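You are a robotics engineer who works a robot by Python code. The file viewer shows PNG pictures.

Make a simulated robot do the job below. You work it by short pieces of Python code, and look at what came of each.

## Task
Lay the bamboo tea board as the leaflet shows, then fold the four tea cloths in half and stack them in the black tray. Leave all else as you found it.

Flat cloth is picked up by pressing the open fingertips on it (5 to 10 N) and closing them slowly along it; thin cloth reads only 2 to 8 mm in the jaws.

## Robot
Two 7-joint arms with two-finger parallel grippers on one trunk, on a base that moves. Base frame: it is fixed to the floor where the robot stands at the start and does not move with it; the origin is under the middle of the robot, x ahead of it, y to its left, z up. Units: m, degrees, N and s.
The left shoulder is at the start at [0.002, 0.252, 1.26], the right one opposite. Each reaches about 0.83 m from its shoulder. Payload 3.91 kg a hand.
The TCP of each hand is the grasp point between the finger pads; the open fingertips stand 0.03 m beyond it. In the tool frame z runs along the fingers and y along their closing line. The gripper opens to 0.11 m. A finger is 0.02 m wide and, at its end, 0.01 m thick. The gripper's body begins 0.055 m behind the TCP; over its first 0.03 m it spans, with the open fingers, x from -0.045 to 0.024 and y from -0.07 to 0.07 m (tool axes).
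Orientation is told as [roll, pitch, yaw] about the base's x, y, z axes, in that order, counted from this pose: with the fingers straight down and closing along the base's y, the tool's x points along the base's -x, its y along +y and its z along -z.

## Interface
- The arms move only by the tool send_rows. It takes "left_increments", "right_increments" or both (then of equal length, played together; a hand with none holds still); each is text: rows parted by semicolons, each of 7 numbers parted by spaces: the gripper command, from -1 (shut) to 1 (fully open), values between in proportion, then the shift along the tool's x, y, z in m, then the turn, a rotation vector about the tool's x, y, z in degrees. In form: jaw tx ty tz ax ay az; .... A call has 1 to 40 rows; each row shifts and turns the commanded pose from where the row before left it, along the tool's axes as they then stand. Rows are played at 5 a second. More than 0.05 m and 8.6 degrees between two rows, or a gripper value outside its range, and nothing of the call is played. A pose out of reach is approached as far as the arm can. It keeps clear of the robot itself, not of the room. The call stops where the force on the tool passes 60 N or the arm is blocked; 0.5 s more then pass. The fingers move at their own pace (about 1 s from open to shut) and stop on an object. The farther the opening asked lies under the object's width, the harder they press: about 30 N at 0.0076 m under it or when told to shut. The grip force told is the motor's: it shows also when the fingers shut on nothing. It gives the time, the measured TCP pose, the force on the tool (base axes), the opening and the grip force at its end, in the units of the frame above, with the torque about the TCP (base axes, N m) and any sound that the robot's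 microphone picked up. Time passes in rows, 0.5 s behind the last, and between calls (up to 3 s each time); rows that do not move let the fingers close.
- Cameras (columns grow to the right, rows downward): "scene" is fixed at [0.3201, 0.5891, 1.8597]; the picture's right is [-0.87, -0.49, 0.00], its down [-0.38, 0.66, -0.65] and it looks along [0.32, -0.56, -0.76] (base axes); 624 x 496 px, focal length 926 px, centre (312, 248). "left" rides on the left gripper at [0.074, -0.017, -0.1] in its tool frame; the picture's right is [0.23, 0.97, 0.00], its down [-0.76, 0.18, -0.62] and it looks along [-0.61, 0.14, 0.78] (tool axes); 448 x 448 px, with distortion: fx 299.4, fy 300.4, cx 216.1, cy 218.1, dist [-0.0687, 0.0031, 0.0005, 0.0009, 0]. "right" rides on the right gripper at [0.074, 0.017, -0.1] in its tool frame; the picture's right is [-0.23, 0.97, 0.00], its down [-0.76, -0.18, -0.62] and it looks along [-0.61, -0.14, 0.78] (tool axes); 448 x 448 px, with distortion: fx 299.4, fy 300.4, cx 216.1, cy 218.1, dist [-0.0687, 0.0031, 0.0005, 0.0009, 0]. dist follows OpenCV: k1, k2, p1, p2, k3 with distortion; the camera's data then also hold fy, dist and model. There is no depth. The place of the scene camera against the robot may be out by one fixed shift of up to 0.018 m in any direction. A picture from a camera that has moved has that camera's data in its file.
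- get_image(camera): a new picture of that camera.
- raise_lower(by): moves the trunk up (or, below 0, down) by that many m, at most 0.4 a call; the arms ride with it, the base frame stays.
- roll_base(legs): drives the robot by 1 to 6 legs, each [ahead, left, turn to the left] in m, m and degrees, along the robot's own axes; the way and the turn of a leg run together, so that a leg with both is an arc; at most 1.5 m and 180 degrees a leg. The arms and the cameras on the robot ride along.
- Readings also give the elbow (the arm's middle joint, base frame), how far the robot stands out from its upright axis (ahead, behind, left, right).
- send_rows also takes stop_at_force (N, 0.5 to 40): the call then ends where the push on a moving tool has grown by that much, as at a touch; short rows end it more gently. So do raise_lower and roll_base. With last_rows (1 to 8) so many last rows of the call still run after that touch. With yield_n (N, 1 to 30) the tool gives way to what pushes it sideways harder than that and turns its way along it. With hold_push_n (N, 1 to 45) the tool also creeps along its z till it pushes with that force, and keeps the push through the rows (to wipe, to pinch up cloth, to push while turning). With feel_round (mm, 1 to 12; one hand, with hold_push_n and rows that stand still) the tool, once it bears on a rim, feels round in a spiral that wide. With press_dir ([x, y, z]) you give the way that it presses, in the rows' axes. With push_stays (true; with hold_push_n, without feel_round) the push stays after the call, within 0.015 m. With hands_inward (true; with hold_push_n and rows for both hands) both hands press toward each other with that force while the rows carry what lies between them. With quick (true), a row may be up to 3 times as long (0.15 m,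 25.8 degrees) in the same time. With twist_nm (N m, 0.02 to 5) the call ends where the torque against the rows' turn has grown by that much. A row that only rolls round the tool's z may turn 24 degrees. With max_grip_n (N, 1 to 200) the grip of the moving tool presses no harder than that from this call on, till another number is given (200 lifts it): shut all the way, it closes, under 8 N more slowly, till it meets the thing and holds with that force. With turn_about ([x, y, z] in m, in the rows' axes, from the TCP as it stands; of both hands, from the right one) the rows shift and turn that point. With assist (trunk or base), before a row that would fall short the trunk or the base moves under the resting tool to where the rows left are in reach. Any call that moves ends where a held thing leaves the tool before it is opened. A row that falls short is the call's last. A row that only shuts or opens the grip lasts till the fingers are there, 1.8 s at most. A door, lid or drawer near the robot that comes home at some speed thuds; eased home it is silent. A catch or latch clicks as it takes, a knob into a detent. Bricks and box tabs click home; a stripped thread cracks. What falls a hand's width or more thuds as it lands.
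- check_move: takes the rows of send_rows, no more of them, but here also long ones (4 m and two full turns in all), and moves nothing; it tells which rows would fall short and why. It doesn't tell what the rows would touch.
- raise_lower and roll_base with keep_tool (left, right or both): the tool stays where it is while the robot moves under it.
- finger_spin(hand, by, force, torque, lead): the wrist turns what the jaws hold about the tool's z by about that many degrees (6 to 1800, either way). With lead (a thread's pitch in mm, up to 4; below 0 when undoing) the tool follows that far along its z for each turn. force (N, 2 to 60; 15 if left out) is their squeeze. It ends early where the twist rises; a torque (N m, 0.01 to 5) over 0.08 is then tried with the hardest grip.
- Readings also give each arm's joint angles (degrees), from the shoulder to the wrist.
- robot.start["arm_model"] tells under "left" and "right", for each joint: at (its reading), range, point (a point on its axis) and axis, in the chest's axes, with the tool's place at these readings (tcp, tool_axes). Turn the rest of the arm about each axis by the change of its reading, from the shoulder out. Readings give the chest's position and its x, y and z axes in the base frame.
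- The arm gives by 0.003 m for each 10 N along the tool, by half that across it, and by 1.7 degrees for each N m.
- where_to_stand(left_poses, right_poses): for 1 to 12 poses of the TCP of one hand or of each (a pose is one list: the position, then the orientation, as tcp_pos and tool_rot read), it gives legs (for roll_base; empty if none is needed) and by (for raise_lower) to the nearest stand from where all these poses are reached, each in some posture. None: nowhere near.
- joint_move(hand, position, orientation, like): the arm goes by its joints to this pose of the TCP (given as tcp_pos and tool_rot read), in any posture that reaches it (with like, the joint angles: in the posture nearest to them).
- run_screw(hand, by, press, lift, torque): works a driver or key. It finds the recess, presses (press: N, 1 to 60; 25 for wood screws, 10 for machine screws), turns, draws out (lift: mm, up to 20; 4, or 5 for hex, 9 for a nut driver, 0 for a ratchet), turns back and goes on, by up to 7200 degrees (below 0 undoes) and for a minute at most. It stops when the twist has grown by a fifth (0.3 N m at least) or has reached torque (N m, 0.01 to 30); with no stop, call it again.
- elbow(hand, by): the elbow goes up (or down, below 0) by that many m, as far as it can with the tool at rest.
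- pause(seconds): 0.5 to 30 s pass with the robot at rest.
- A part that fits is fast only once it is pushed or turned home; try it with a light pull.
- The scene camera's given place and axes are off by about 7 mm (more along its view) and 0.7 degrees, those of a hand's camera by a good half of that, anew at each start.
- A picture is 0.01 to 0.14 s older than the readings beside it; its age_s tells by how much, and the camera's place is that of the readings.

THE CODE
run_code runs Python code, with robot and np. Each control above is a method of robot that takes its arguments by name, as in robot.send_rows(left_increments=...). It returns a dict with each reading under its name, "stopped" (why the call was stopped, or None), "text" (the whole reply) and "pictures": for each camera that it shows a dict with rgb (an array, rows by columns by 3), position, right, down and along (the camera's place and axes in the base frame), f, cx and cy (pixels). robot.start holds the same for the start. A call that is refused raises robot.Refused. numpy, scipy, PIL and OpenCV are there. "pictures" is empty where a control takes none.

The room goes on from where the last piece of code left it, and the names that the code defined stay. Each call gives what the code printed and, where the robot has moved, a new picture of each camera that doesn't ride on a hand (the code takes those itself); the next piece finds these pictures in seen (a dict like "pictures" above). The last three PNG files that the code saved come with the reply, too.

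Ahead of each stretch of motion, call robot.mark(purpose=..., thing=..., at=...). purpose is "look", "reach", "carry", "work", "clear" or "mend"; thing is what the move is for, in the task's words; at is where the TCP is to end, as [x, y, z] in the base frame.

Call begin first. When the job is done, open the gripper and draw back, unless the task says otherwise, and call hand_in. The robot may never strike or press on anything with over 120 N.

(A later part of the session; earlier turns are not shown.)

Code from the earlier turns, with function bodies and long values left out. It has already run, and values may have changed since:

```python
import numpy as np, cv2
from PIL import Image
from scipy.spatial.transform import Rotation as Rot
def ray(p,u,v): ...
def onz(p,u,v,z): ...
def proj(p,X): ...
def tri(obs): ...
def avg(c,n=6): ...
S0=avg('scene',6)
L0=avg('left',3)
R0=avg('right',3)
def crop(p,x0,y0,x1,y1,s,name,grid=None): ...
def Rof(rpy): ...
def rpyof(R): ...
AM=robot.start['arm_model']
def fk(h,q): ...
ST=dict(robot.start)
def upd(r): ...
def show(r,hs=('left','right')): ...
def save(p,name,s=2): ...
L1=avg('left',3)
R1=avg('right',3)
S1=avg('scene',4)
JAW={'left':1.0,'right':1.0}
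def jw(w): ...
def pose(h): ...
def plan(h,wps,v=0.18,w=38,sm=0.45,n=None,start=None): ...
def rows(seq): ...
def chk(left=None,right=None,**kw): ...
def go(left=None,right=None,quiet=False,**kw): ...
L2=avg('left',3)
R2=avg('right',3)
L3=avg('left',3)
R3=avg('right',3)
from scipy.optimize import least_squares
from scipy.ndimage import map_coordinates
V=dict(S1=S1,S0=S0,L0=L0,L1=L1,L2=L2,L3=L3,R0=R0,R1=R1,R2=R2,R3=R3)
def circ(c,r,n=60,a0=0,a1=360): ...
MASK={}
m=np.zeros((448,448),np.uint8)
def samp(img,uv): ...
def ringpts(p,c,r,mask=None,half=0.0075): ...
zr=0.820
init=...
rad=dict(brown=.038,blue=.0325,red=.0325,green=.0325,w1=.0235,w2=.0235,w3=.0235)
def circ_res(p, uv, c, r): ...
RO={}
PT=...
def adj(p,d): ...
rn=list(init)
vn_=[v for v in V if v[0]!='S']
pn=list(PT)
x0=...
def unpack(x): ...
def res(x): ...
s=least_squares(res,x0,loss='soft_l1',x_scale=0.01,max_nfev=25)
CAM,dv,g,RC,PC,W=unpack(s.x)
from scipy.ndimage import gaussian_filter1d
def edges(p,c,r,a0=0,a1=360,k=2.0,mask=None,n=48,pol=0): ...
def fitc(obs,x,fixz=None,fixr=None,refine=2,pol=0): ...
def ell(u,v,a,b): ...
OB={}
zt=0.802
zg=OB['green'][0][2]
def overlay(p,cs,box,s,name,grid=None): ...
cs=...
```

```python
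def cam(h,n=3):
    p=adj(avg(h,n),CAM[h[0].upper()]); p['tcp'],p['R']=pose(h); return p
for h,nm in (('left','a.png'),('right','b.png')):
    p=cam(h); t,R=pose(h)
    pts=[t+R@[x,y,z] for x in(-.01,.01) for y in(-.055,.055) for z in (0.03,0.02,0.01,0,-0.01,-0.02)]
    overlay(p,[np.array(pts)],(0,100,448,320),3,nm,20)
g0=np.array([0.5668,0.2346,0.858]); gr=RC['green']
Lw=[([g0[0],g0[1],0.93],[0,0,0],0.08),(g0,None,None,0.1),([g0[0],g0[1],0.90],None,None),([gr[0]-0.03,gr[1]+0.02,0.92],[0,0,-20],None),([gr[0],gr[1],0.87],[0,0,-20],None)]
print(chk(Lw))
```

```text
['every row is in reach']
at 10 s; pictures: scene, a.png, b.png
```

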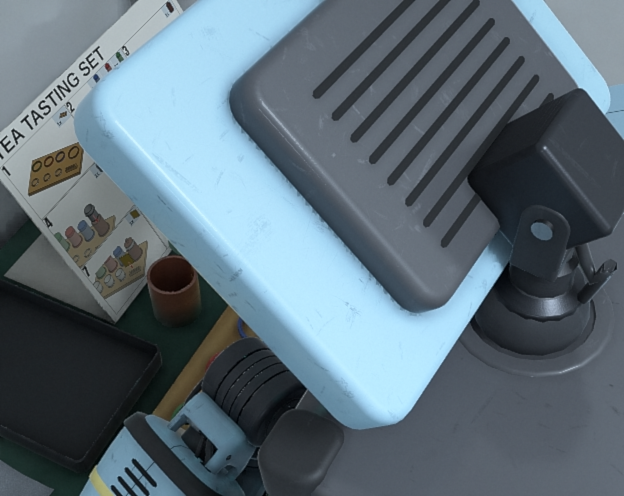

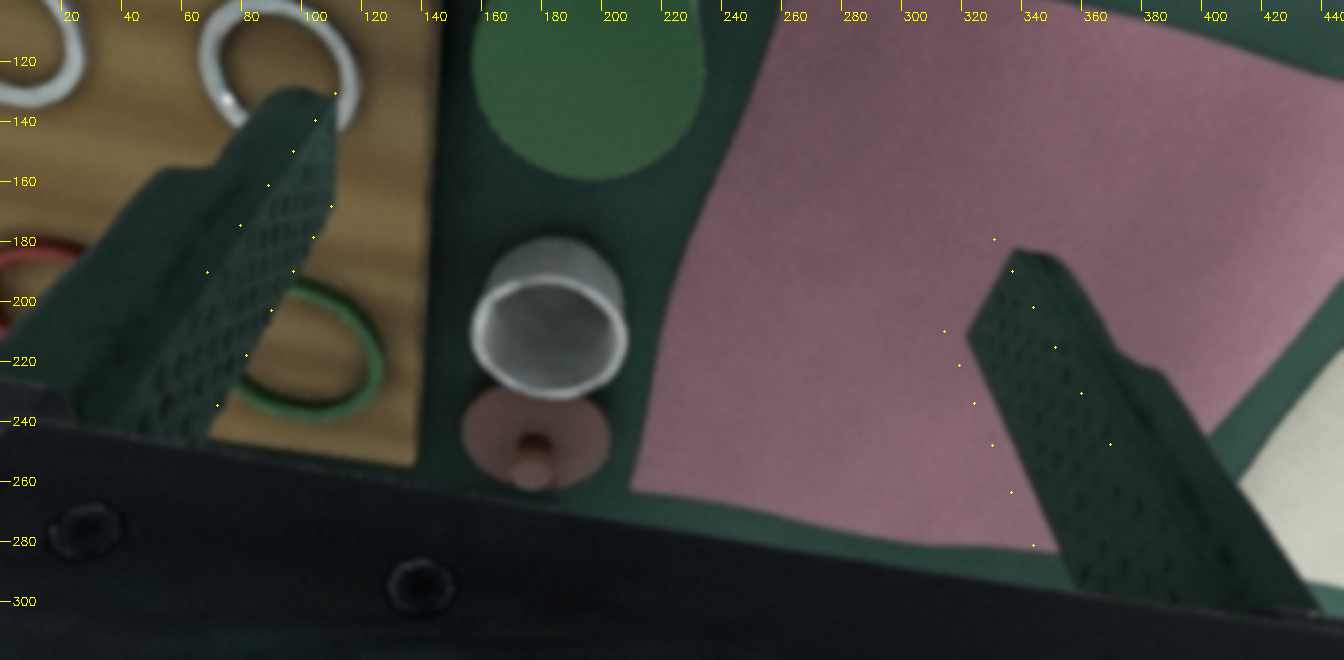

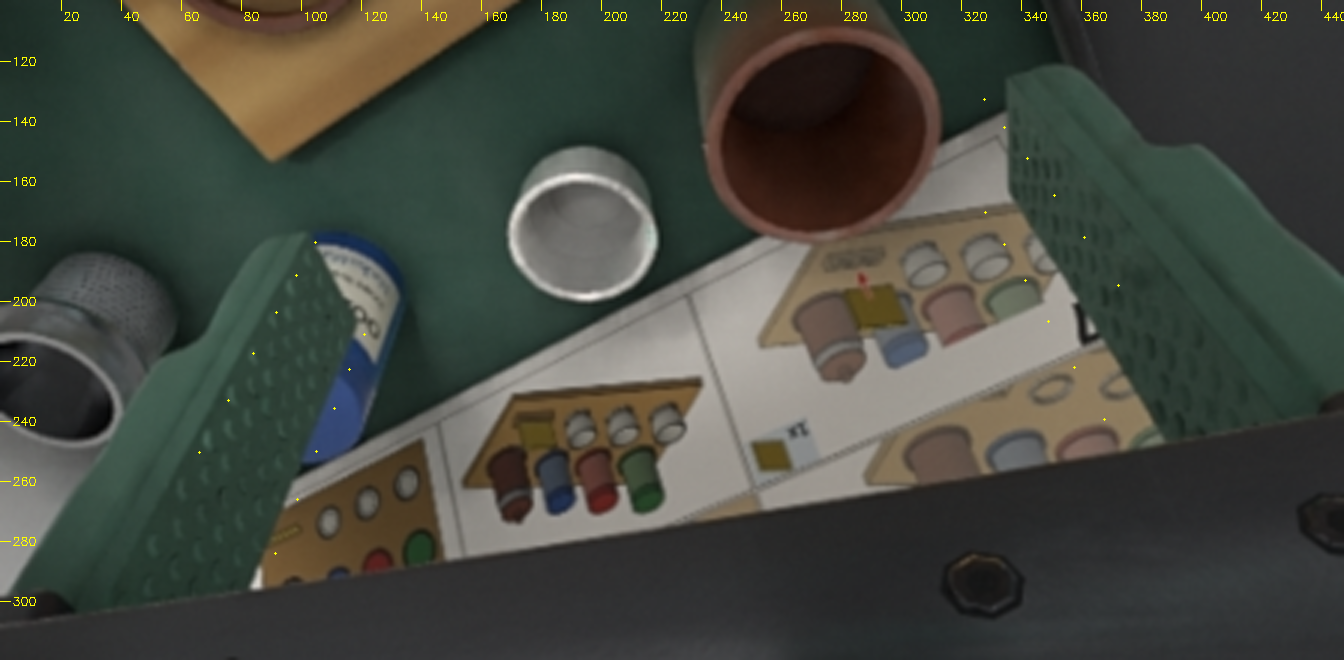

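```python
FT={'left':[(112,132),(110.5,168),(337.5,182.5),(322,211.5)],'right':[(102,177),(118.5,207),(335,126),(336,164)]}
OFF={}
for h in FT:
    p=cam(h,1); t,R=pose(h)
    def f(x,free): 
        P_=[t+R@(np.array([a,b*(0.055+x[3]),0.03])+x[:3]) for b in(-1,1) for a in(.01,-.01)]
        return np.r_[(proj(p,P_)-FT[h]).ravel(),x[3]*(1e5 if not free else 0),x[2]*(1e5 if free else 0)]
    for free in (0,1):
        s=least_squares(f,np.zeros(4),args=(free,),x_scale=.001); print(h,s.x,s.fun[:8].round(1))
```

```text
left [ 0.0021  0.0015 -0.0044  0.    ] [ 0.1 -1.1  0.3  1.6  0.8 -1.3 -1.3  0.9]
left [-0.0003  0.0023  0.      0.002 ] [-0.2 -0.4  0.1  0.9  0.8 -0.7 -0.7  0.5]
right [ 0.0047  0.0022 -0.0042  0.    ] [-0.2 -1.2  0.6  1.1  0.4 -0.9 -0.7  1.2]
right [0.0025 0.0017 0.     0.0019] [-0.1 -0.6  0.1  0.6  0.5 -0.3 -0.5  0.5]
at 10 s; pictures: none, as the robot has not moved
```

```python
OFF={'left':np.array([-0.0003,0.0023,0]),'right':np.array([0.0025,0.0017,0])}
def told(h,X,rpy): return np.array(X,float)-Rof(rpy)@OFF[h]
def grip(h,w,n=1,**kw):
    JAW[h]=jw(w) if w>0 else -1
    r=upd(robot.send_rows(**{h+'_increments':';'.join(['%.4f 0 0 0 0 0 0'%JAW[h]]*n)},**kw)); show(r,(h,)); return r
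g0=told('left',[0.5668,0.2346,0.860],[0,0,-10])
robot.mark(purpose='reach',thing='green tea tin',at=g0.tolist())
r=go([([g0[0],g0[1],0.93],[0,0,-10],0.078),(g0,None,None,0.1)])
a=cam('left'); 
r=grip('left',0,max_grip_n=15)
b=cam('left'); 
Image.fromarray(np.hstack([a['rgb'],b['rgb']])).resize((1792,896),Image.BICUBIC).save('a.png')
```

```text
t 12.2 stopped None base [0.3589, 0.2203, 0.4]
  left [0.5665, 0.2325, 0.8601] [-0.2, 0.0, -9.9] F [0.0, 0.0, 0.0] M [0.0, -0.01, 0.01] w 0.0789 0.1 elb [0.615, 0.5381, 1.0548] q [59.0, 16.0, -97.1, 118.4, 49.7, -92.5, 93.4]
  | left joints allow a turn about the tool's z of: [300.0, -110.0]
t 13.8 stopped None base [0.3589, 0.2203, 0.4]
  left [0.5664, 0.2326, 0.8599] [-0.2, 0.0, -9.9] F [-0.1, -0.1, 0.2] M [0.0, 0.0, 0.01] w 0.053 13.0 elb [0.615, 0.5381, 1.0548] q [59.0, 16.0, -97.2, 118.4, 49.6, -92.5, 93.4]
  | left joints allow a turn about the tool's z of: [300.0, -110.0]
at 14 s; pictures: scene, a.png
```

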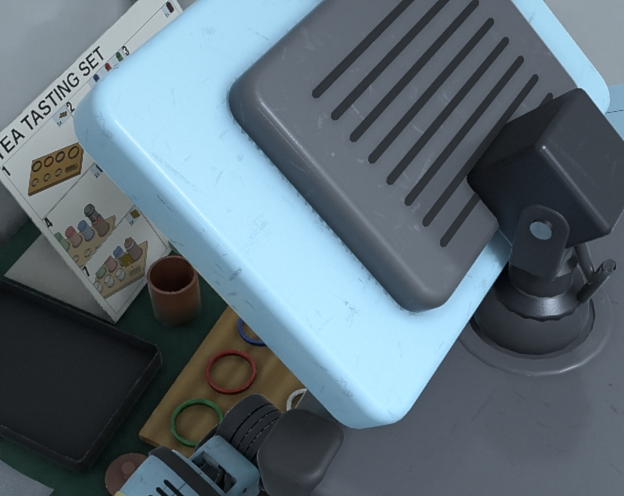

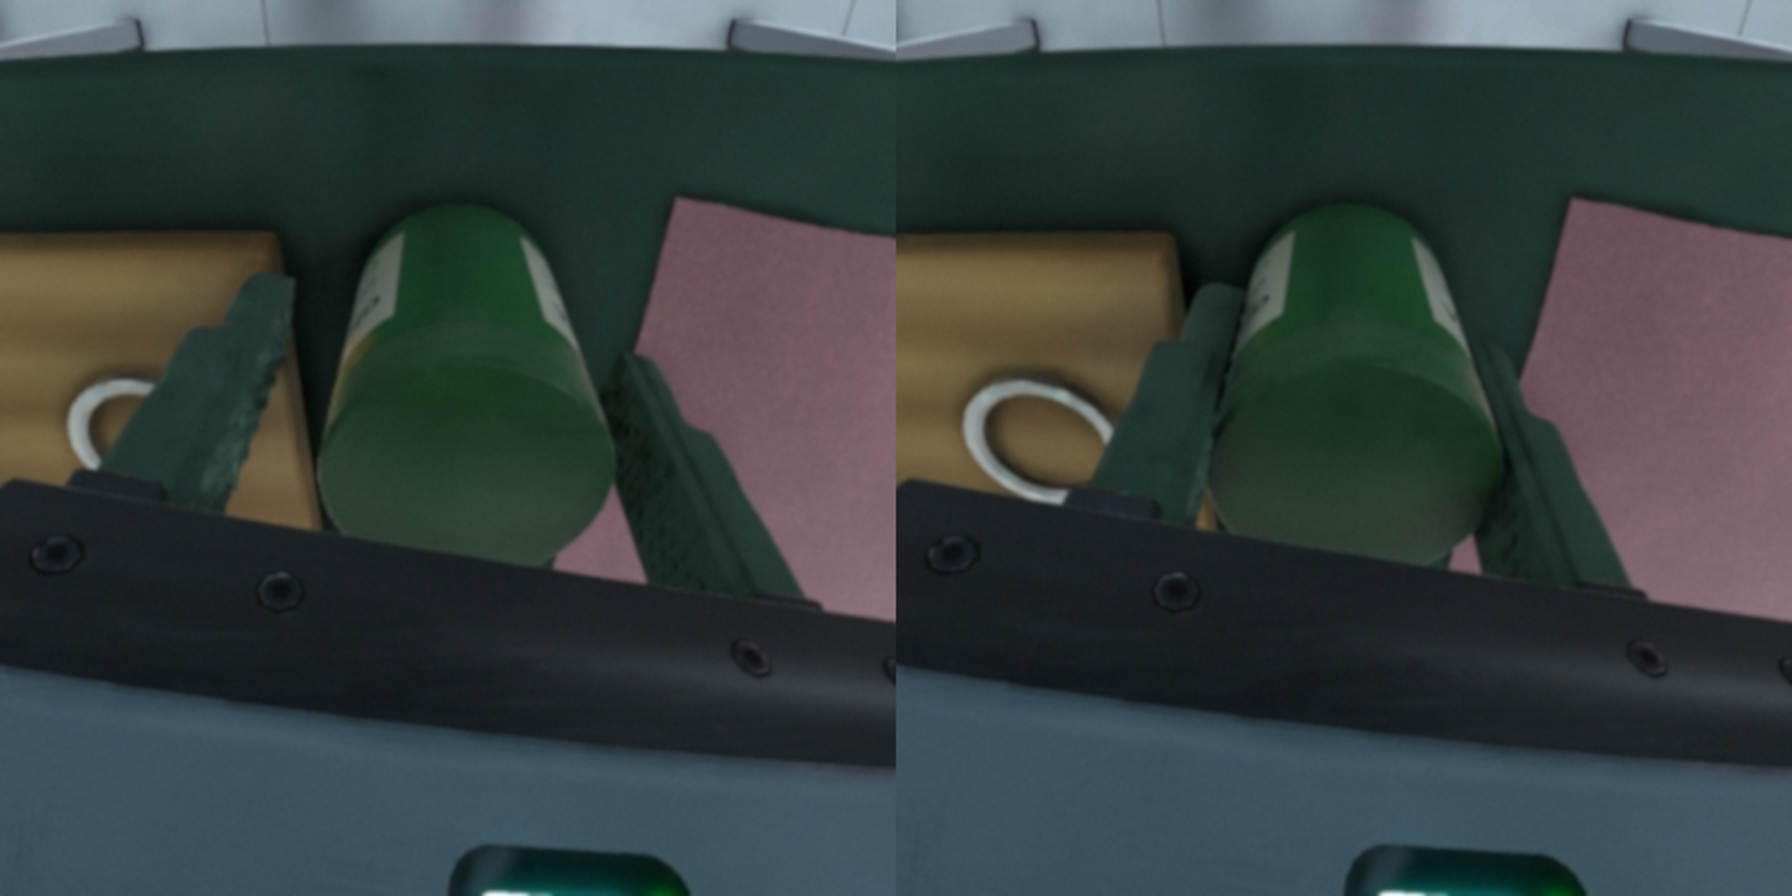

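```python
p0,_=pose('left'); gr=told('left',[RC['green'][0],RC['green'][1],0.888],[0,0,-10])
robot.mark(purpose='carry',thing='green tea tin',at=[gr[0],gr[1],0.875])
r=go([([p0[0],p0[1],0.915],None,None),([gr[0],gr[1],0.915],[0,0,-10],None),(gr,None,None,0.1)])
a=cam('left',4)
zb=0.802+(a['tcp'][2]-0.860)
tc=a['tcp']+a['R']@OFF['left']
overlay(a,[np.r_[tc[:2],zb,0.0275],np.r_[RC['green'],0.0307]],(140,50,330,220),7,'a.png',10); save(a,'b.png')
```

```text
t 16.5 stopped None base [0.3589, 0.2203, 0.4]
  left [0.7211, 0.1458, 0.8876] [0.2, -0.1, -9.9] F [0.0, 0.1, -0.9] M [0.0, -0.02, 0.0] w 0.053 12.8 elb [0.6519, 0.445, 1.1021] q [68.3, 0.0, -88.0, 82.6, 61.2, -88.4, 72.2]
  | left joints allow a turn about the tool's z of: [250.0, -120.0]
at 16 s; pictures: scene, a.png, b.png
```

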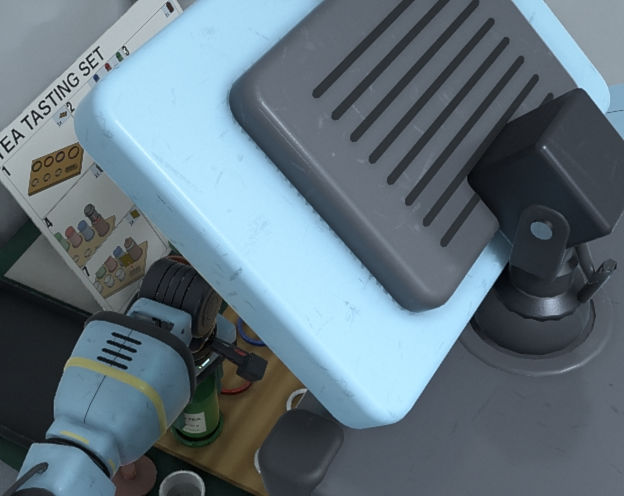

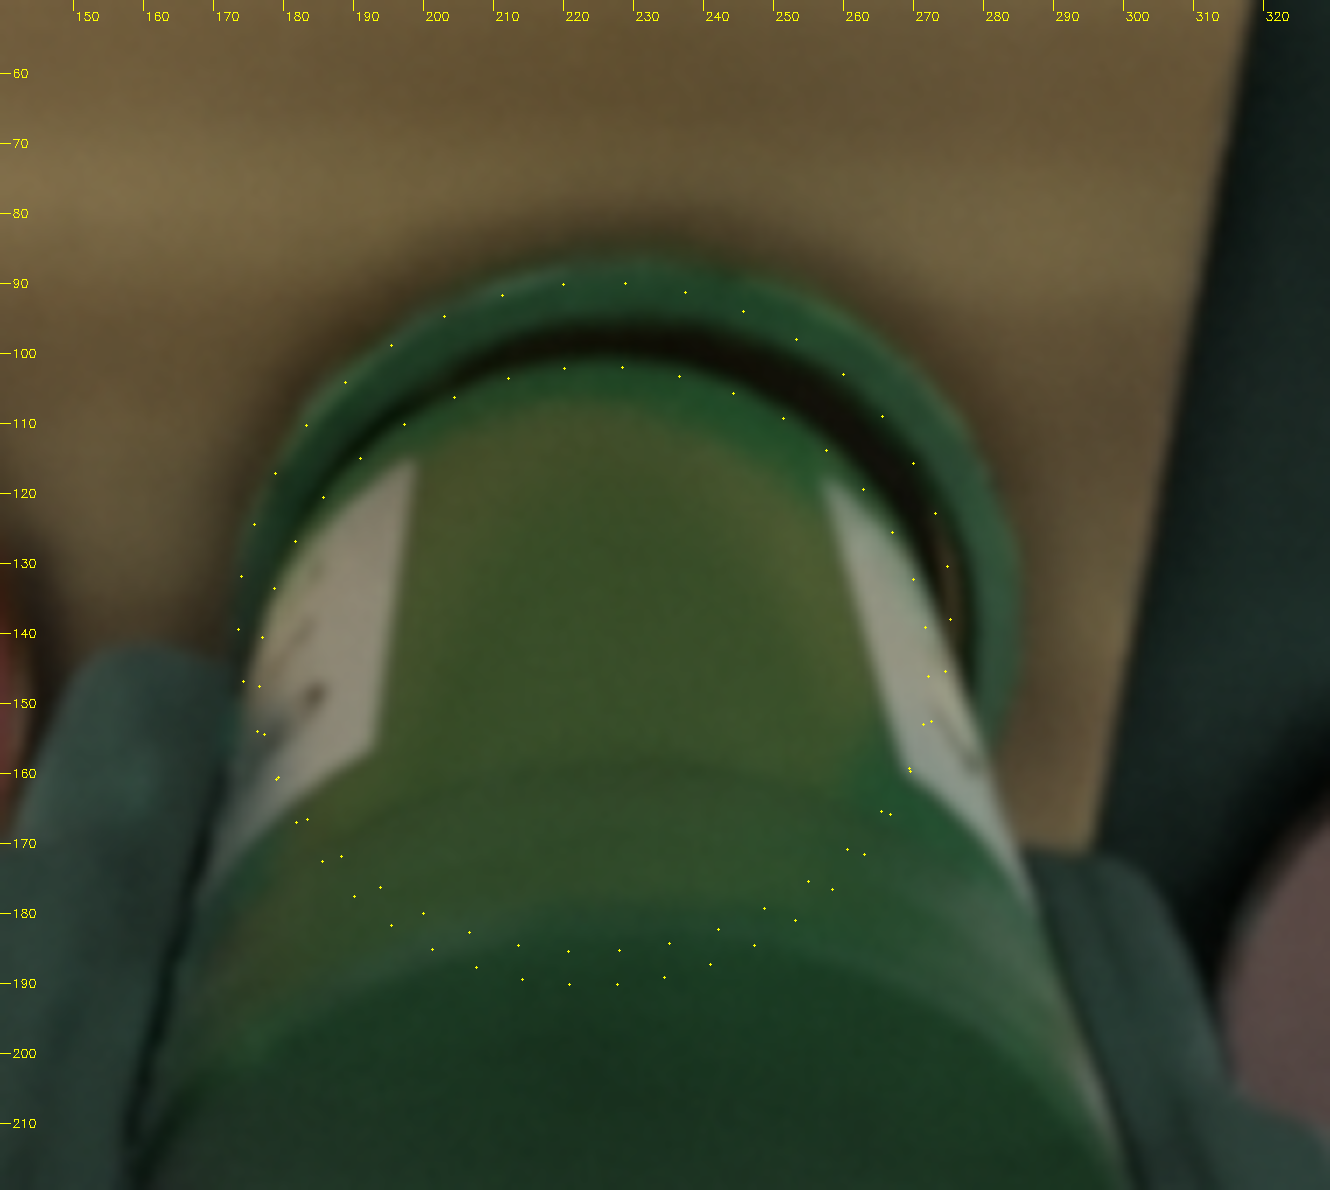

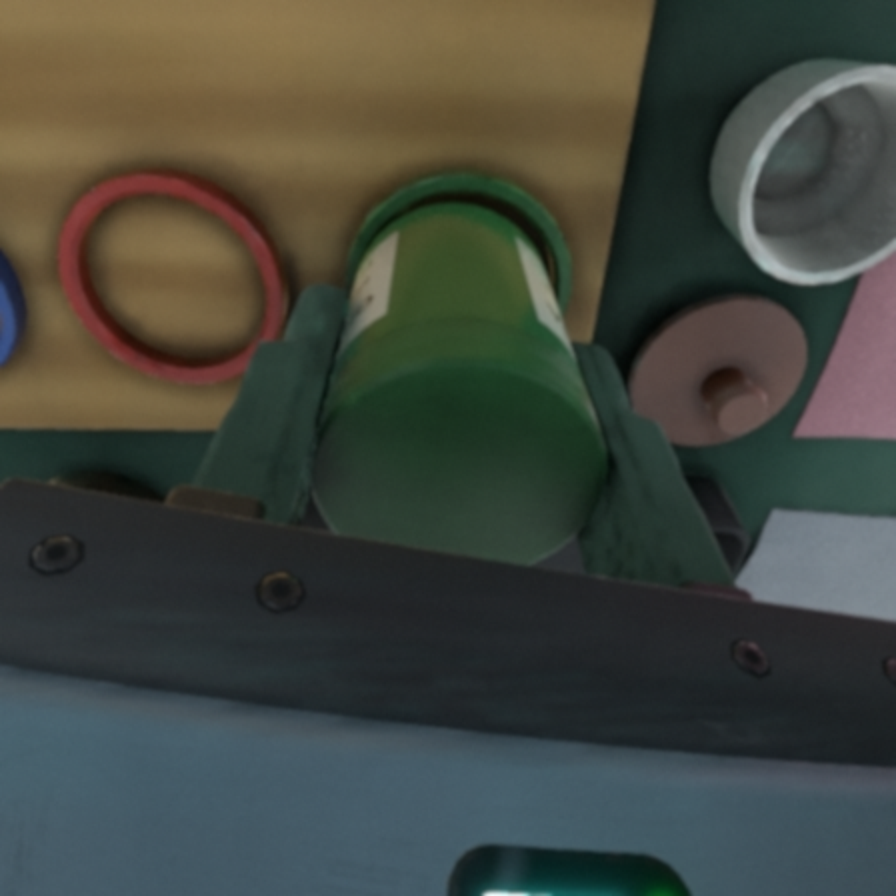

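```python
def fit2(p,pts,z,r=None,c0=None):
    pts=np.array(pts,float); X=np.array([onz(p,*uv,z)[:2] for uv in pts])
    c0=p['tcp'][:2] if c0 is None else np.array(c0[:2])
    s=least_squares(lambda x:np.linalg.norm(X-x[:2],axis=1)-(r or x[2]),np.r_[c0,r or 0.03],x_scale=0.01)
    return s.x,round(float(np.std(s.fun))*1000,2)
inn=[(190,113),(200,103),(210,98),(228,95),(245,97.5),(260,105),(271,118),(277,130),(279,142)]
out=[(183,108),(200,93.5),(228,86),(255,91),(275,108),(285,135),(173.5,135),(284,150)]
tb=[(186,119),(200,106),(213,101.7),(228,100.8),(245,105),(258,114),(268,127)]
print(fit2(a,inn,0.8215),fit2(a,out,0.819),fit2(a,tb,zb),fit2(a,tb,zb,0.0275),tc)
pts=ringpts(a,RC['red']+[0,0.002,0],0.0307); pts=pts[pts[:,0]<135]; print(fit2(a,pts,0.819,c0=RC['red']),RC['red'])
```

```text
(array([0.7232, 0.1505, 0.0303]), 0.26) (array([0.7227, 0.1511, 0.034 ]), 0.24) (array([0.7208, 0.1476, 0.0273]), 0.19) (array([0.7211, 0.1476, 0.0275]), 0.19) [0.7218 0.148  0.8876]
(array([0.7256, 0.0649, 0.0306]), 0.32) [0.725  0.0643 0.819 ]
at 16 s; pictures: none, as the robot has not moved
```

```python
def setdown(h,dxy,zend,zc=0.004,f=3.0):
    p,R=pose(h); q=p+[dxy[0],dxy[1],-zc]
    seq=[(p,R,JAW[h]),(p+[dxy[0]*.7,dxy[1]*.7,-zc*.4],R,JAW[h]),(q,R,JAW[h])]
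    n=int(np.ceil((q[2]-zend)/0.003))
    seq+=[(np.r_[q[:2],z],R,JAW[h]) for z in np.linspace(q[2],zend,n+1)[1:]]
    r=upd(robot.send_rows(**{h+'_increments':';'.join(rows(seq))},stop_at_force=f)); show(r,(h,)); return r
r=setdown('left',(0.0015,0.003),0.870)
a=cam('left',4); crop(a,140,50,330,220,6,'a.png',10)
```

```text
t 18.3 stopped stopped in row 6 (left hand): the force on the tool changed by as much as was asked; the commanded pose now lies on the row's line, as far along as the tool got base [0.3589, 0.2202, 0.4]
  left [0.722, 0.1486, 0.8775] [0.2, -0.1, -9.9] F [-0.5, -0.1, 0.1] M [-0.01, 0.01, -0.01] w 0.053 12.5 elb [0.6501, 0.447, 1.097] q [67.4, 0.3, -88.4, 81.8, 60.4, -87.4, 71.5]
  | left joints allow a turn about the tool's z of: [250.0, -120.0]
  | stopped in row 6 (left hand): the force on the tool changed by as much as was asked; the commanded pose now lies on the row's line, as far along as the tool got
at 18 s; pictures: scene, a.png
```

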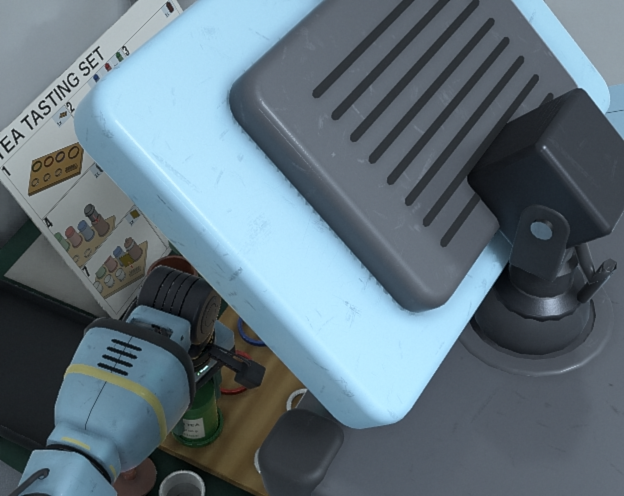

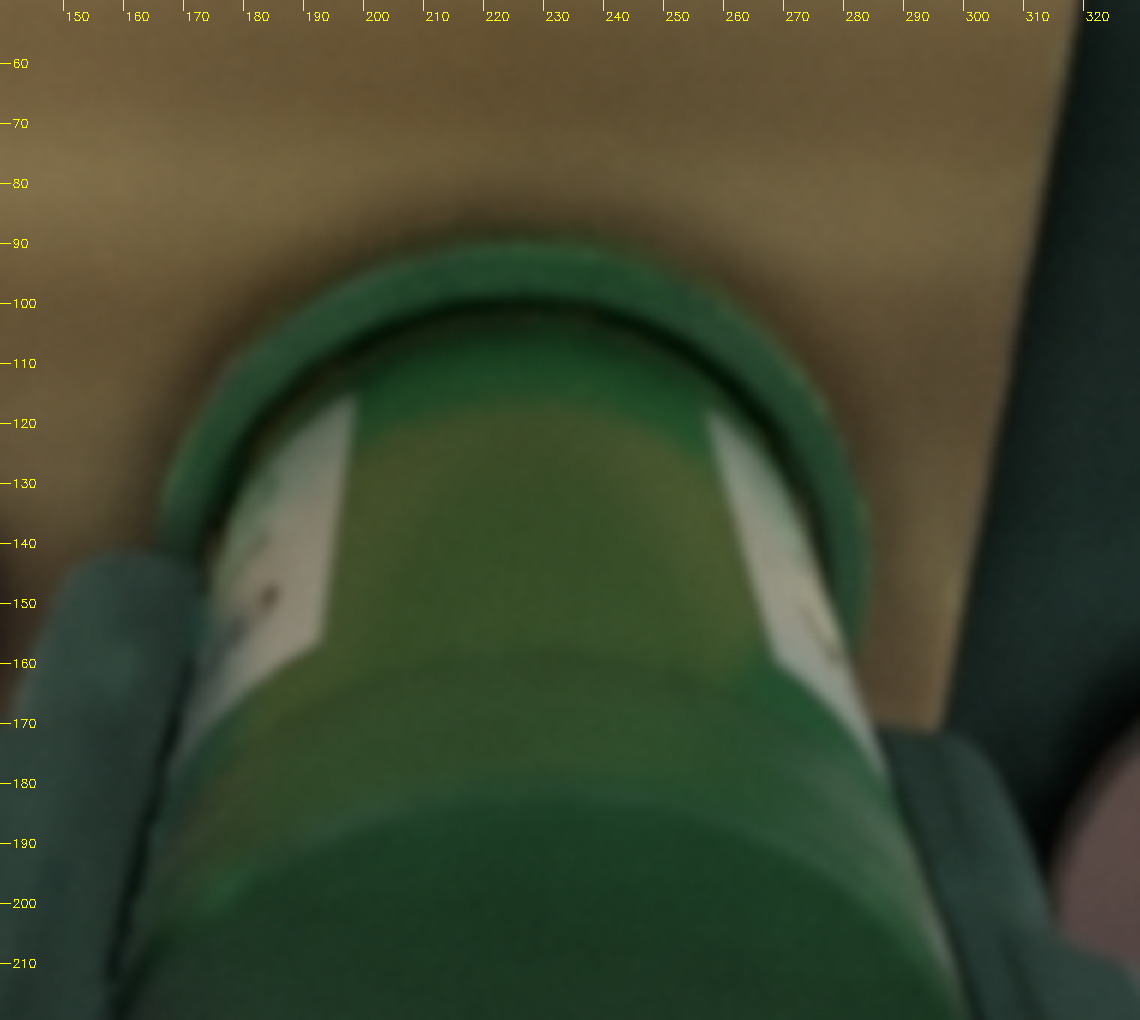

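```python
print('table end',[onz(W['S0'],*uv,0.801) for uv in [(266,132.5),(360,165),(456,198)]],[onz(W['R2'],*uv,0.801) for uv in [(23,203),(48,221),(105,268)]],onz(W['R0'],28,212,.801))
print('wall foot',[onz(W['R2'],*uv,0.0) for uv in [(86,0),(160,95)]],[onz(W['R0'],*uv,0.0) for uv in [(138,0),(194,148)]],[onz(W['S0'],*uv,0.0) for uv in [(415,450),(535,495)]])
print('card',tri([(W['S0'],434.5,237.5),(W['R0'],149,239)]))
for z in (0.87,0.88,0.89): print(z,onz(W['S0'],449.3,181,z),onz(W['S0'],438.5,213.5,z))
print('holder',[onz(W['S0'],*uv,0.806) for uv in [(417.5,243),(446.5,251.5),(431.5,203.5)]],onz(W['R0'],147,210,.806),onz(W['R0'],171,242,.806))
print('leaflet',onz(W['S0'],115,323,.801),onz(W['S0'],258,137,.801))
for z in (0.86,0.865,0.87):
    print(z,fitc([(W['S0'],[(288.5,159),(326,158.5),(307,145),(307,169.5)])],[.82,-.3,z,.026],fixz=z,refine=0),fitc([(W['R3'],[(10,210.5),(40,235),(23,248.5),(2,243),(30,219)])],[.82,-.3,z,.026],fixz=z,refine=0))
print(fitc([(W['S0'],[(289.5,184),(324,184),(307,196.5),(297,194),(317,194)])],[.82,-.3,.801,.026],fixz=.801,refine=0))
crop(W['S0'],270,135,470,265,7,'a.png',10); crop(W['R2'],0,0,200,300,4,'b.png',20)
```

```text
table end [array([ 0.9367, -0.3723,  0.801 ]), array([ 0.7653, -0.3839,  0.801 ]), array([ 0.6007, -0.3954,  0.801 ])] [array([ 0.5499, -0.4009,  0.801 ]), array([ 0.5888, -0.3941,  0.801 ]), array([ 0.7011, -0.3871,  0.801 ])] [ 0.5473 -0.3977  0.801 ]
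wall foot [array([ 0.2943, -0.4338,  0.    ]), array([ 0.6555, -0.3964,  0.    ])] [array([ 0.3952, -0.4126,  0.    ]), array([ 0.8758, -0.3844,  0.    ])] [array([ 0.5799, -0.3926,  0.    ]), array([ 0.3093, -0.4252,  0.    ])]
card (array([ 0.5905, -0.2864,  0.8201]), [0.00010624252436641658, 0.0001062425243664547])
0.87 [ 0.6052 -0.3575  0.87  ] [ 0.5918 -0.289   0.87  ]
0.88 [ 0.6023 -0.3478  0.88  ] [ 0.589 -0.28   0.88 ]
0.89 [ 0.5994 -0.3381  0.89  ] [ 0.5863 -0.271   0.89  ]
holder [array([ 0.6117, -0.2757,  0.806 ]), array([ 0.5672, -0.2824,  0.806 ]), array([ 0.6276, -0.3604,  0.806 ])] [ 0.5685 -0.2823  0.806 ] [ 0.6106 -0.2741  0.806 ]
leaflet [0.9148 0.0676 0.801 ] [ 0.9424 -0.3562  0.801 ]
0.86 (array([ 0.8185, -0.3025,  0.86  ,  0.0285]), 0.44) (array([ 0.8155, -0.307 ,  0.86  ,  0.0311]), 0.47)
0.865 (array([ 0.816 , -0.298 ,  0.865 ,  0.0284]), 0.44) (array([ 0.8139, -0.3009,  0.865 ,  0.0305]), 0.47)
0.87 (array([ 0.8135, -0.2935,  0.87  ,  0.0283]), 0.44) (array([ 0.8123, -0.2948,  0.87  ,  0.0299]), 0.47)
(array([ 0.8186, -0.3029,  0.801 ,  0.0274]), 0.06)
at 18 s; pictures: a.png, b.png
```

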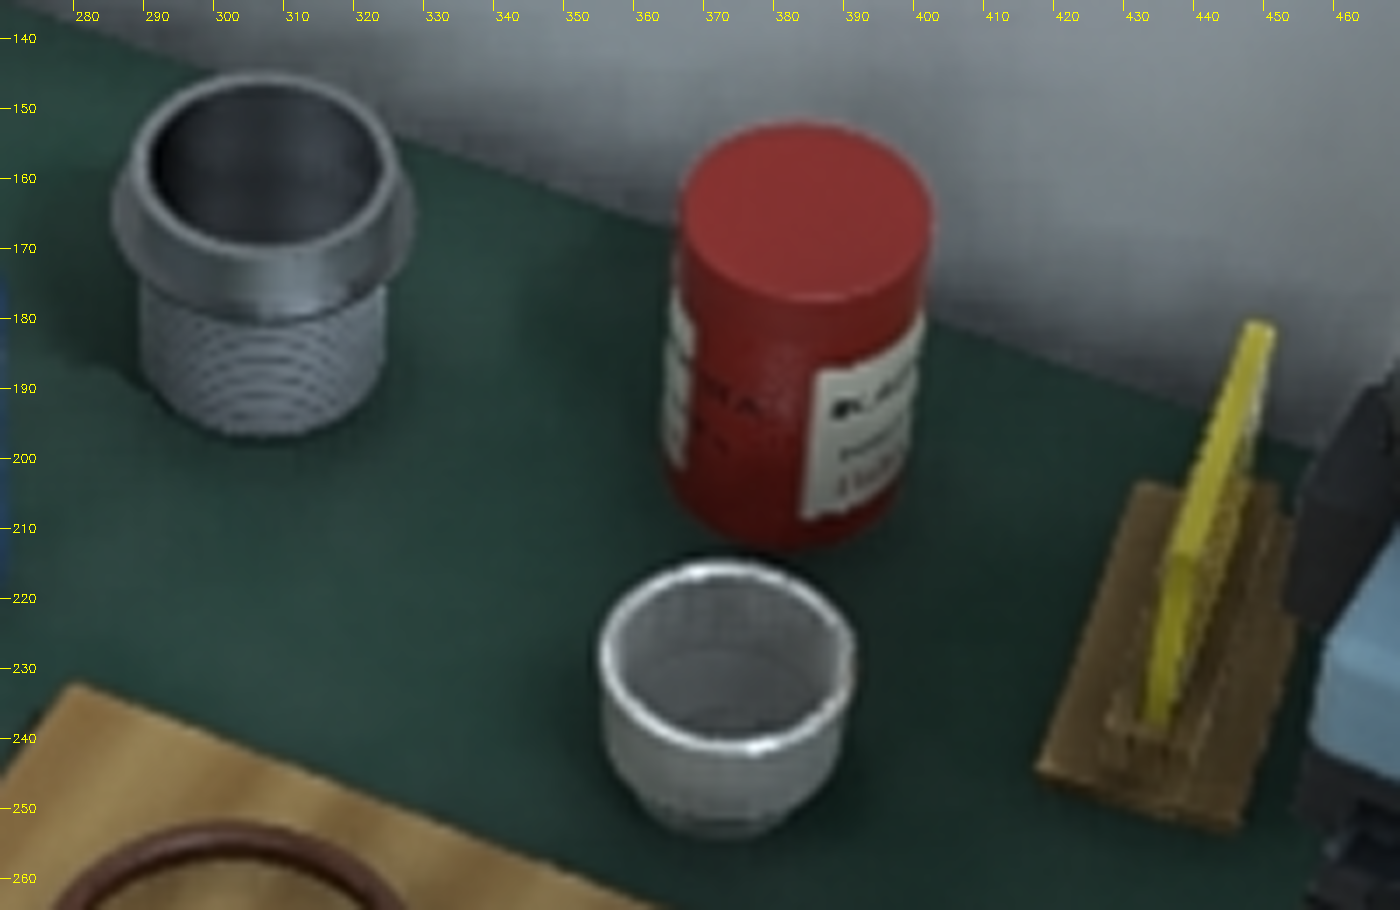

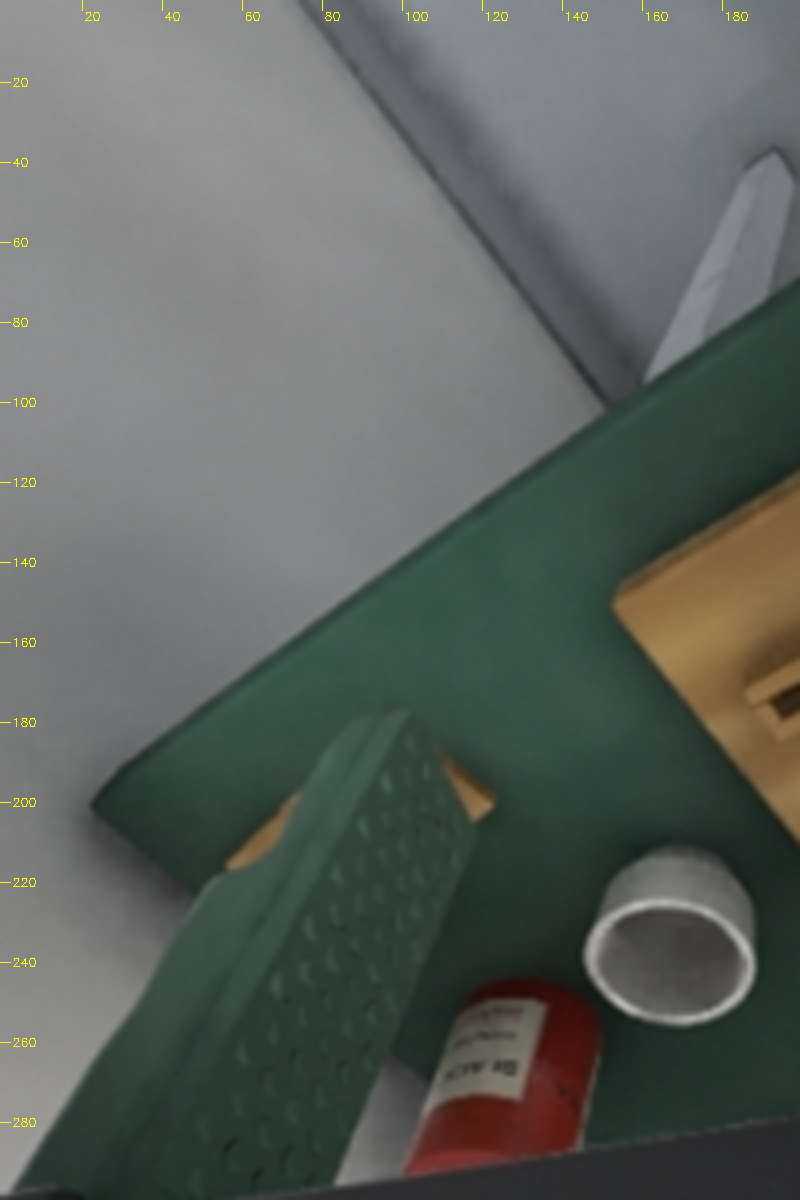

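```python
def chest(): return np.array(ST['chest position']),np.array(ST['chest axes']).T
def fkb(h,q):
    cp,C=chest(); p,R,pts=fk(h,q); return cp+C@p,C@R,pts@C.T+cp
def jac(h,q):
    p,R,_=fkb(h,q); J=np.zeros((6,7))
    for i in range(7):
        d=np.array(q,float); d[i]+=0.05; p2,R2,_=fkb(h,d)
        J[:3,i]=(p2-p)/np.radians(.05); J[3:,i]=Rot.from_matrix(R2@R.T).as_rotvec()/np.radians(.05)
    return p,R,J
def simik(h,seq,q=None):
    q=np.array(ST[h+'_joint angles'] if q is None else q,float); lo,hi=np.array(AM[h]['range']).T; out=[]
    for P_,R_,_ in seq:
        for it in range(3):
            p,R,J=jac(h,q); e=np.r_[P_-p,Rot.from_matrix(R_@R.T).as_rotvec()]
            act=np.ones(7,bool)
            for k in range(3):
                Ja=J*act; dq=np.degrees(Ja.T@np.linalg.solve(Ja@Ja.T+1e-5*np.eye(6),e))
                bad=act&((q+dq>hi)|(q+dq<lo))
                if not bad.any(): break
                act&=~bad
            q=np.clip(q+dq,lo,hi)
        p,R,pts=fkb(h,q); out.append((q.copy(),pts[3],pts[5],np.linalg.norm(P_-p)))
    return out
# check on a past move
sq=plan('left',[([0.5665,0.2325,0.93],[0,0,-10],None),([0.5665,0.2325,0.86],None,None)],start=(np.array([0.5582,0.2515,0.9849]),Rof([0,0,0])))
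o=simik('left',sq,[57.7,14.5,-77.7,133.2,61.0,-115,107.6]); print(o[-1])
sq=plan('left',[([0.5665,0.2325,0.915],[0,0,-10],None),([0.7211,0.1458,0.915],None,None),([0.7211,0.1458,0.888],None,None)],start=(np.array([0.5665,0.2325,0.86]),Rof([0,0,-10])))
o=simik('left',sq,[59.0,16.0,-97.1,118.4,49.7,-92.5,93.4]); print(o[-1])
for tilt in (15,25):
    Rw=[([0.70,-0.29,0.95],[0,-tilt,-80],0.08),([0.70,-0.331,0.86],None,None)]
    o=simik('right',plan('right',Rw))
    for x in o[::3]+[o[-1]]: print(x[0].round(0),x[1],x[2],round(x[3],4))
```

```text
(array([ 52.7001,  16.2898, -91.3458, 118.2459,  45.8928, -97.4568,
        89.0126]), array([0.5934, 0.5394, 1.0309]), array([0.5666, 0.2325, 1.05  ]), np.float64(7.766540684498084e-11))
(array([ 68.0647,   0.0709, -87.5942,  82.6206,  61.0994, -88.51  ,
        71.8703]), array([0.6518, 0.4457, 1.1006]), array([0.7212, 0.1458, 1.078 ]), np.float64(2.0965230958720919e-10))
[  62.   43.  -52.  105.   68. -108.   66.] [ 0.5901 -0.2368  1.1265] [ 0.7992 -0.0259  1.2106] 0.0
[  56.   51.  -49.  110.   66. -105.   75.] [ 0.5496 -0.2753  1.1287] [ 0.7721 -0.0721  1.1956] 0.0
[ 46.  65. -45. 115.  64. -98.  90.] [ 0.4826 -0.3234  1.1508] [ 0.7333 -0.1443  1.1702] 0.0
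[ 36.  78. -43. 113.  62. -87. 105.] [ 0.4285 -0.3516  1.1921] [ 0.7013 -0.2158  1.1431] 0.0
[ 29.  79. -46. 103.  58. -74. 107.] [ 0.4173 -0.3526  1.1871] [ 0.6915 -0.2695  1.0722] 0.0
[ 27.  76. -47.  98.  57. -70. 105.] [ 0.4197 -0.3489  1.1738] [ 0.6915 -0.2825  1.0435] 0.0
[  62.   43.  -52.  105.   68. -108.   66.] [ 0.5901 -0.2368  1.1265] [ 0.7992 -0.0259  1.2106] 0.0
[  57.   50.  -50.  111.   65. -106.   75.] [ 0.5546 -0.2713  1.1285] [ 0.771  -0.0621  1.1968] 0.0
[  49.   63.  -47.  117.   59. -100.   90.] [ 0.4947 -0.3159  1.1452] [ 0.7309 -0.1189  1.1709] 0.0
[ 39.  74. -46. 117.  53. -93. 106.] [ 0.4444 -0.3439  1.1755] [ 0.7003 -0.1747  1.1418] 0.0
[ 32.  78. -48. 110.  48. -83. 116.] [ 0.422  -0.3517  1.1867] [ 0.6861 -0.2265  1.0877] 0.0
[ 29.  75. -51. 101.  44. -75. 114.] [ 0.4241 -0.3457  1.1656] [ 0.6861 -0.2519  1.0322] 0.0
[ 29.  75. -51. 101.  44. -75. 114.] [ 0.4241 -0.3457  1.1656] [ 0.6861 -0.2519  1.0322] 0.0
at 18 s; pictures: none, as the robot has not moved
```

```python
def ik(h,P_,R_,ey=None,ez=None,q0=None,m=3):
    q0=np.array(ST[h+'_joint angles'] if q0 is None else q0,float); lo,hi=np.array(AM[h]['range']).T
    def f(q):
        p,R,pts=fkb(h,q)
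        return np.r_[(p-P_)*1000,Rot.from_matrix(R_@R.T).as_rotvec(degrees=True)*3,0 if ey is None else (pts[3][1]-ey)*100,0 if ez is None else (pts[3][2]-ez)*100,(q-q0)*0.002]
    s=least_squares(f,np.clip(q0,lo+m+.01,hi-m-.01),bounds=(lo+m,hi-m)); p,R,pts=fkb(h,s.x)
    return s.x,pts[3],float(np.linalg.norm(s.fun[:6]))
def jpath(h,q1,n=6):
    q0=np.array(ST[h+'_joint angles'])
    for t in np.linspace(0,1,n):
        p,R,pts=fkb(h,q0+(q1-q0)*t); print('  ',p,rpyof(R).round(0),'elb',pts[3],'wr',pts[5])
Pp=np.array([0.698,-0.30,0.95]); Rp=Rof([0,-15,-80])
for ey in (-0.30,-0.27,-0.24): print(ik('right',Pp,Rp,ey=ey))
q1=ik('right',Pp,Rp,ey=-0.27)[0]; jpath('right',q1)
sq=plan('right',[([0.70,-0.331,0.86],None,None),([0.70,-0.325,0.93],None,None),([0.72,-0.1,0.94],[0,-15,-55],None),([0.725,0.064,0.93],[0,-15,-40],None),([0.725,0.064,0.877],None,None)],start=(Pp,Rp))
for x in simik('right',sq,q1)[::2]: print(x[0].round(0),x[1],x[2],round(x[3],4))
```

```text
(array([   6.1778,   53.4455,    6.0573,  110.7525,   40.7797, -106.651 ,
         89.5983]), array([ 0.3927, -0.3   ,  1.064 ]), 0.00019025509425549782)
(array([   8.0695,   45.2069,   11.0347,  110.7543,   32.7274, -112.    ,
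         82.0091]), array([ 0.3992, -0.271 ,  1.0303]), 0.022317624920114496)
(array([   8.0184,   44.772 ,   11.3836,  110.8247,   32.2837, -112.    ,
         81.5784]), array([ 0.399 , -0.2693,  1.0286]), 0.7056882913113511)
   [ 0.7994 -0.0251  1.0208] [  0.   0. -15.] elb [ 0.5903 -0.2367  1.1266] wr [ 0.7995 -0.026   1.2108]
   [ 0.8001 -0.0579  1.0045] [  3.  -2. -26.] elb [ 0.561  -0.2428  1.0936] wr [ 0.791  -0.0634  1.1943]
   [ 0.7932 -0.1045  0.9867] [  4.  -3. -39.] elb [ 0.526  -0.2495  1.0665] wr [ 0.777  -0.1071  1.176 ]
   [ 0.7752 -0.1628  0.9691] [  3.  -6. -52.] elb [ 0.4865 -0.2565  1.0464] wr [ 0.7556 -0.1547  1.1579]
   [ 0.7437 -0.2294  0.9553] [  2.  -9. -66.] elb [ 0.4437 -0.2638  1.0342] wr [ 0.7263 -0.2037  1.1428]
   [ 0.698 -0.3    0.95 ] [  0. -15. -80.] elb [ 0.3992 -0.271   1.0303] wr [ 0.6895 -0.2516  1.1335]
[   8.   45.   11.  111.   33. -112.   82.] [ 0.3993 -0.271   1.0303] [ 0.6895 -0.2516  1.1335] 0.0
[   6.   44.   10.  107.   31. -107.   81.] [ 0.3919 -0.2676  1.0258] [ 0.6901 -0.2613  1.1051] 0.0
[   5.   43.   10.  101.   29. -100.   78.] [ 0.3862 -0.2632  1.0209] [ 0.6913 -0.2782  1.0657] 0.0
[   6.   45.   10.  106.   32. -106.   79.] [ 0.3922 -0.2694  1.0277] [ 0.6914 -0.2659  1.1033] 0.0
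[   9.   43.    5.  114.   31. -110.   81.] [ 0.4027 -0.26    1.0199] [ 0.6912 -0.2085  1.1166] 0.0
[  13.   40.   -4.  120.   29. -114.   82.] [ 0.4215 -0.2421  1.0076] [ 0.6912 -0.1422  1.1197] 0.0
[  21.   42.  -20.  123.   32. -114.   90.] [ 0.4537 -0.2446  1.0195] [ 0.6915 -0.0767  1.1223] 0.0
[  31.   40.  -37.  124.   34. -114.   97.] [ 0.4946 -0.2309  1.0266] [ 0.6902 -0.0113  1.1204] 0.0
[  40.   35.  -51.  122.   35. -114.  102.] [ 0.5368 -0.201   1.0306] [0.6883 0.0538 1.1162] 0.0
[  40.   29.  -56.  117.   30. -111.  101.] [ 0.545  -0.1711  1.0171] [0.6874 0.0934 1.0883] 0.0
[  39.   29.  -58.  114.   28. -107.  100.] [ 0.5376 -0.1697  1.011 ] [0.6873 0.0956 1.0605] 0.0
at 18 s; pictures: none, as the robot has not moved
```

```python
def release(h,w,wps,n0=2,quiet=False,**pk):
    p,R=pose(h); JAW[h]=jw(w)
    sq=plan(h,wps,**pk); rs=['%.4f 0 0 0 0 0 0'%JAW[h]]*n0+rows(sq)
    for i in range(0,len(rs),40):
        r=upd(robot.send_rows(**{h+'_increments':';'.join(rs[i:i+40])}))
        if r['stopped']: break
    JAW[h]=sq[-1][2]
    if not quiet: show(r,(h,))
    return r
p0,_=pose('left')
robot.mark(purpose='clear',thing='green tea tin',at=[0.64,0.30,0.98])
r=release('left',0.075,[([p0[0],p0[1],0.955],None,None),([0.64,0.30,0.98],[0,0,-10],None)])
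L4=cam('left'); save(L4,'l.png')
robot.mark(purpose='reach',thing='red tea tin',at=Pp.tolist())
q1=ik('right',Pp,Rp,ey=-0.28)[0]
r=upd(robot.joint_move(hand='right',position=Pp.tolist(),orientation=[0,-15,-80],like=q1.round(1).tolist())); show(r,('right',))
R4=cam('right'); overlay(R4,[OB['red'][0],np.r_[0.8186,-0.303,0.86,0.0285],OB['cupA'][0]],(0,0,448,320),3,'r.png',20)
```

```text
t 21.3 stopped None base [0.3589, 0.2203, 0.4]
  left [0.6406, 0.3001, 0.9803] [0.1, -0.1, -10.0] F [0.0, -0.1, 0.0] M [0.02, 0.0, 0.0] w 0.0751 0.0 elb [0.6342, 0.6051, 1.124] q [69.7, 28.0, -80.7, 126.6, 68.2, -100.8, 84.2]
  | left joints allow a turn about the tool's z of: [260.0, -90.0]
t 24.0 stopped None base [0.3589, 0.2203, 0.4]
  right [0.6979, -0.3005, 0.9502] [0.0, -15.1, -79.9] F [-0.2, -0.1, 0.4] M [0.0, 0.0, 0.06] w 0.11 0.0 elb [0.395, -0.2837, 1.0438] q [7.0, 48.8, 9.1, 110.7, 36.3, -109.7, 85.3]
at 24 s; pictures: scene, l.png, r.png
```

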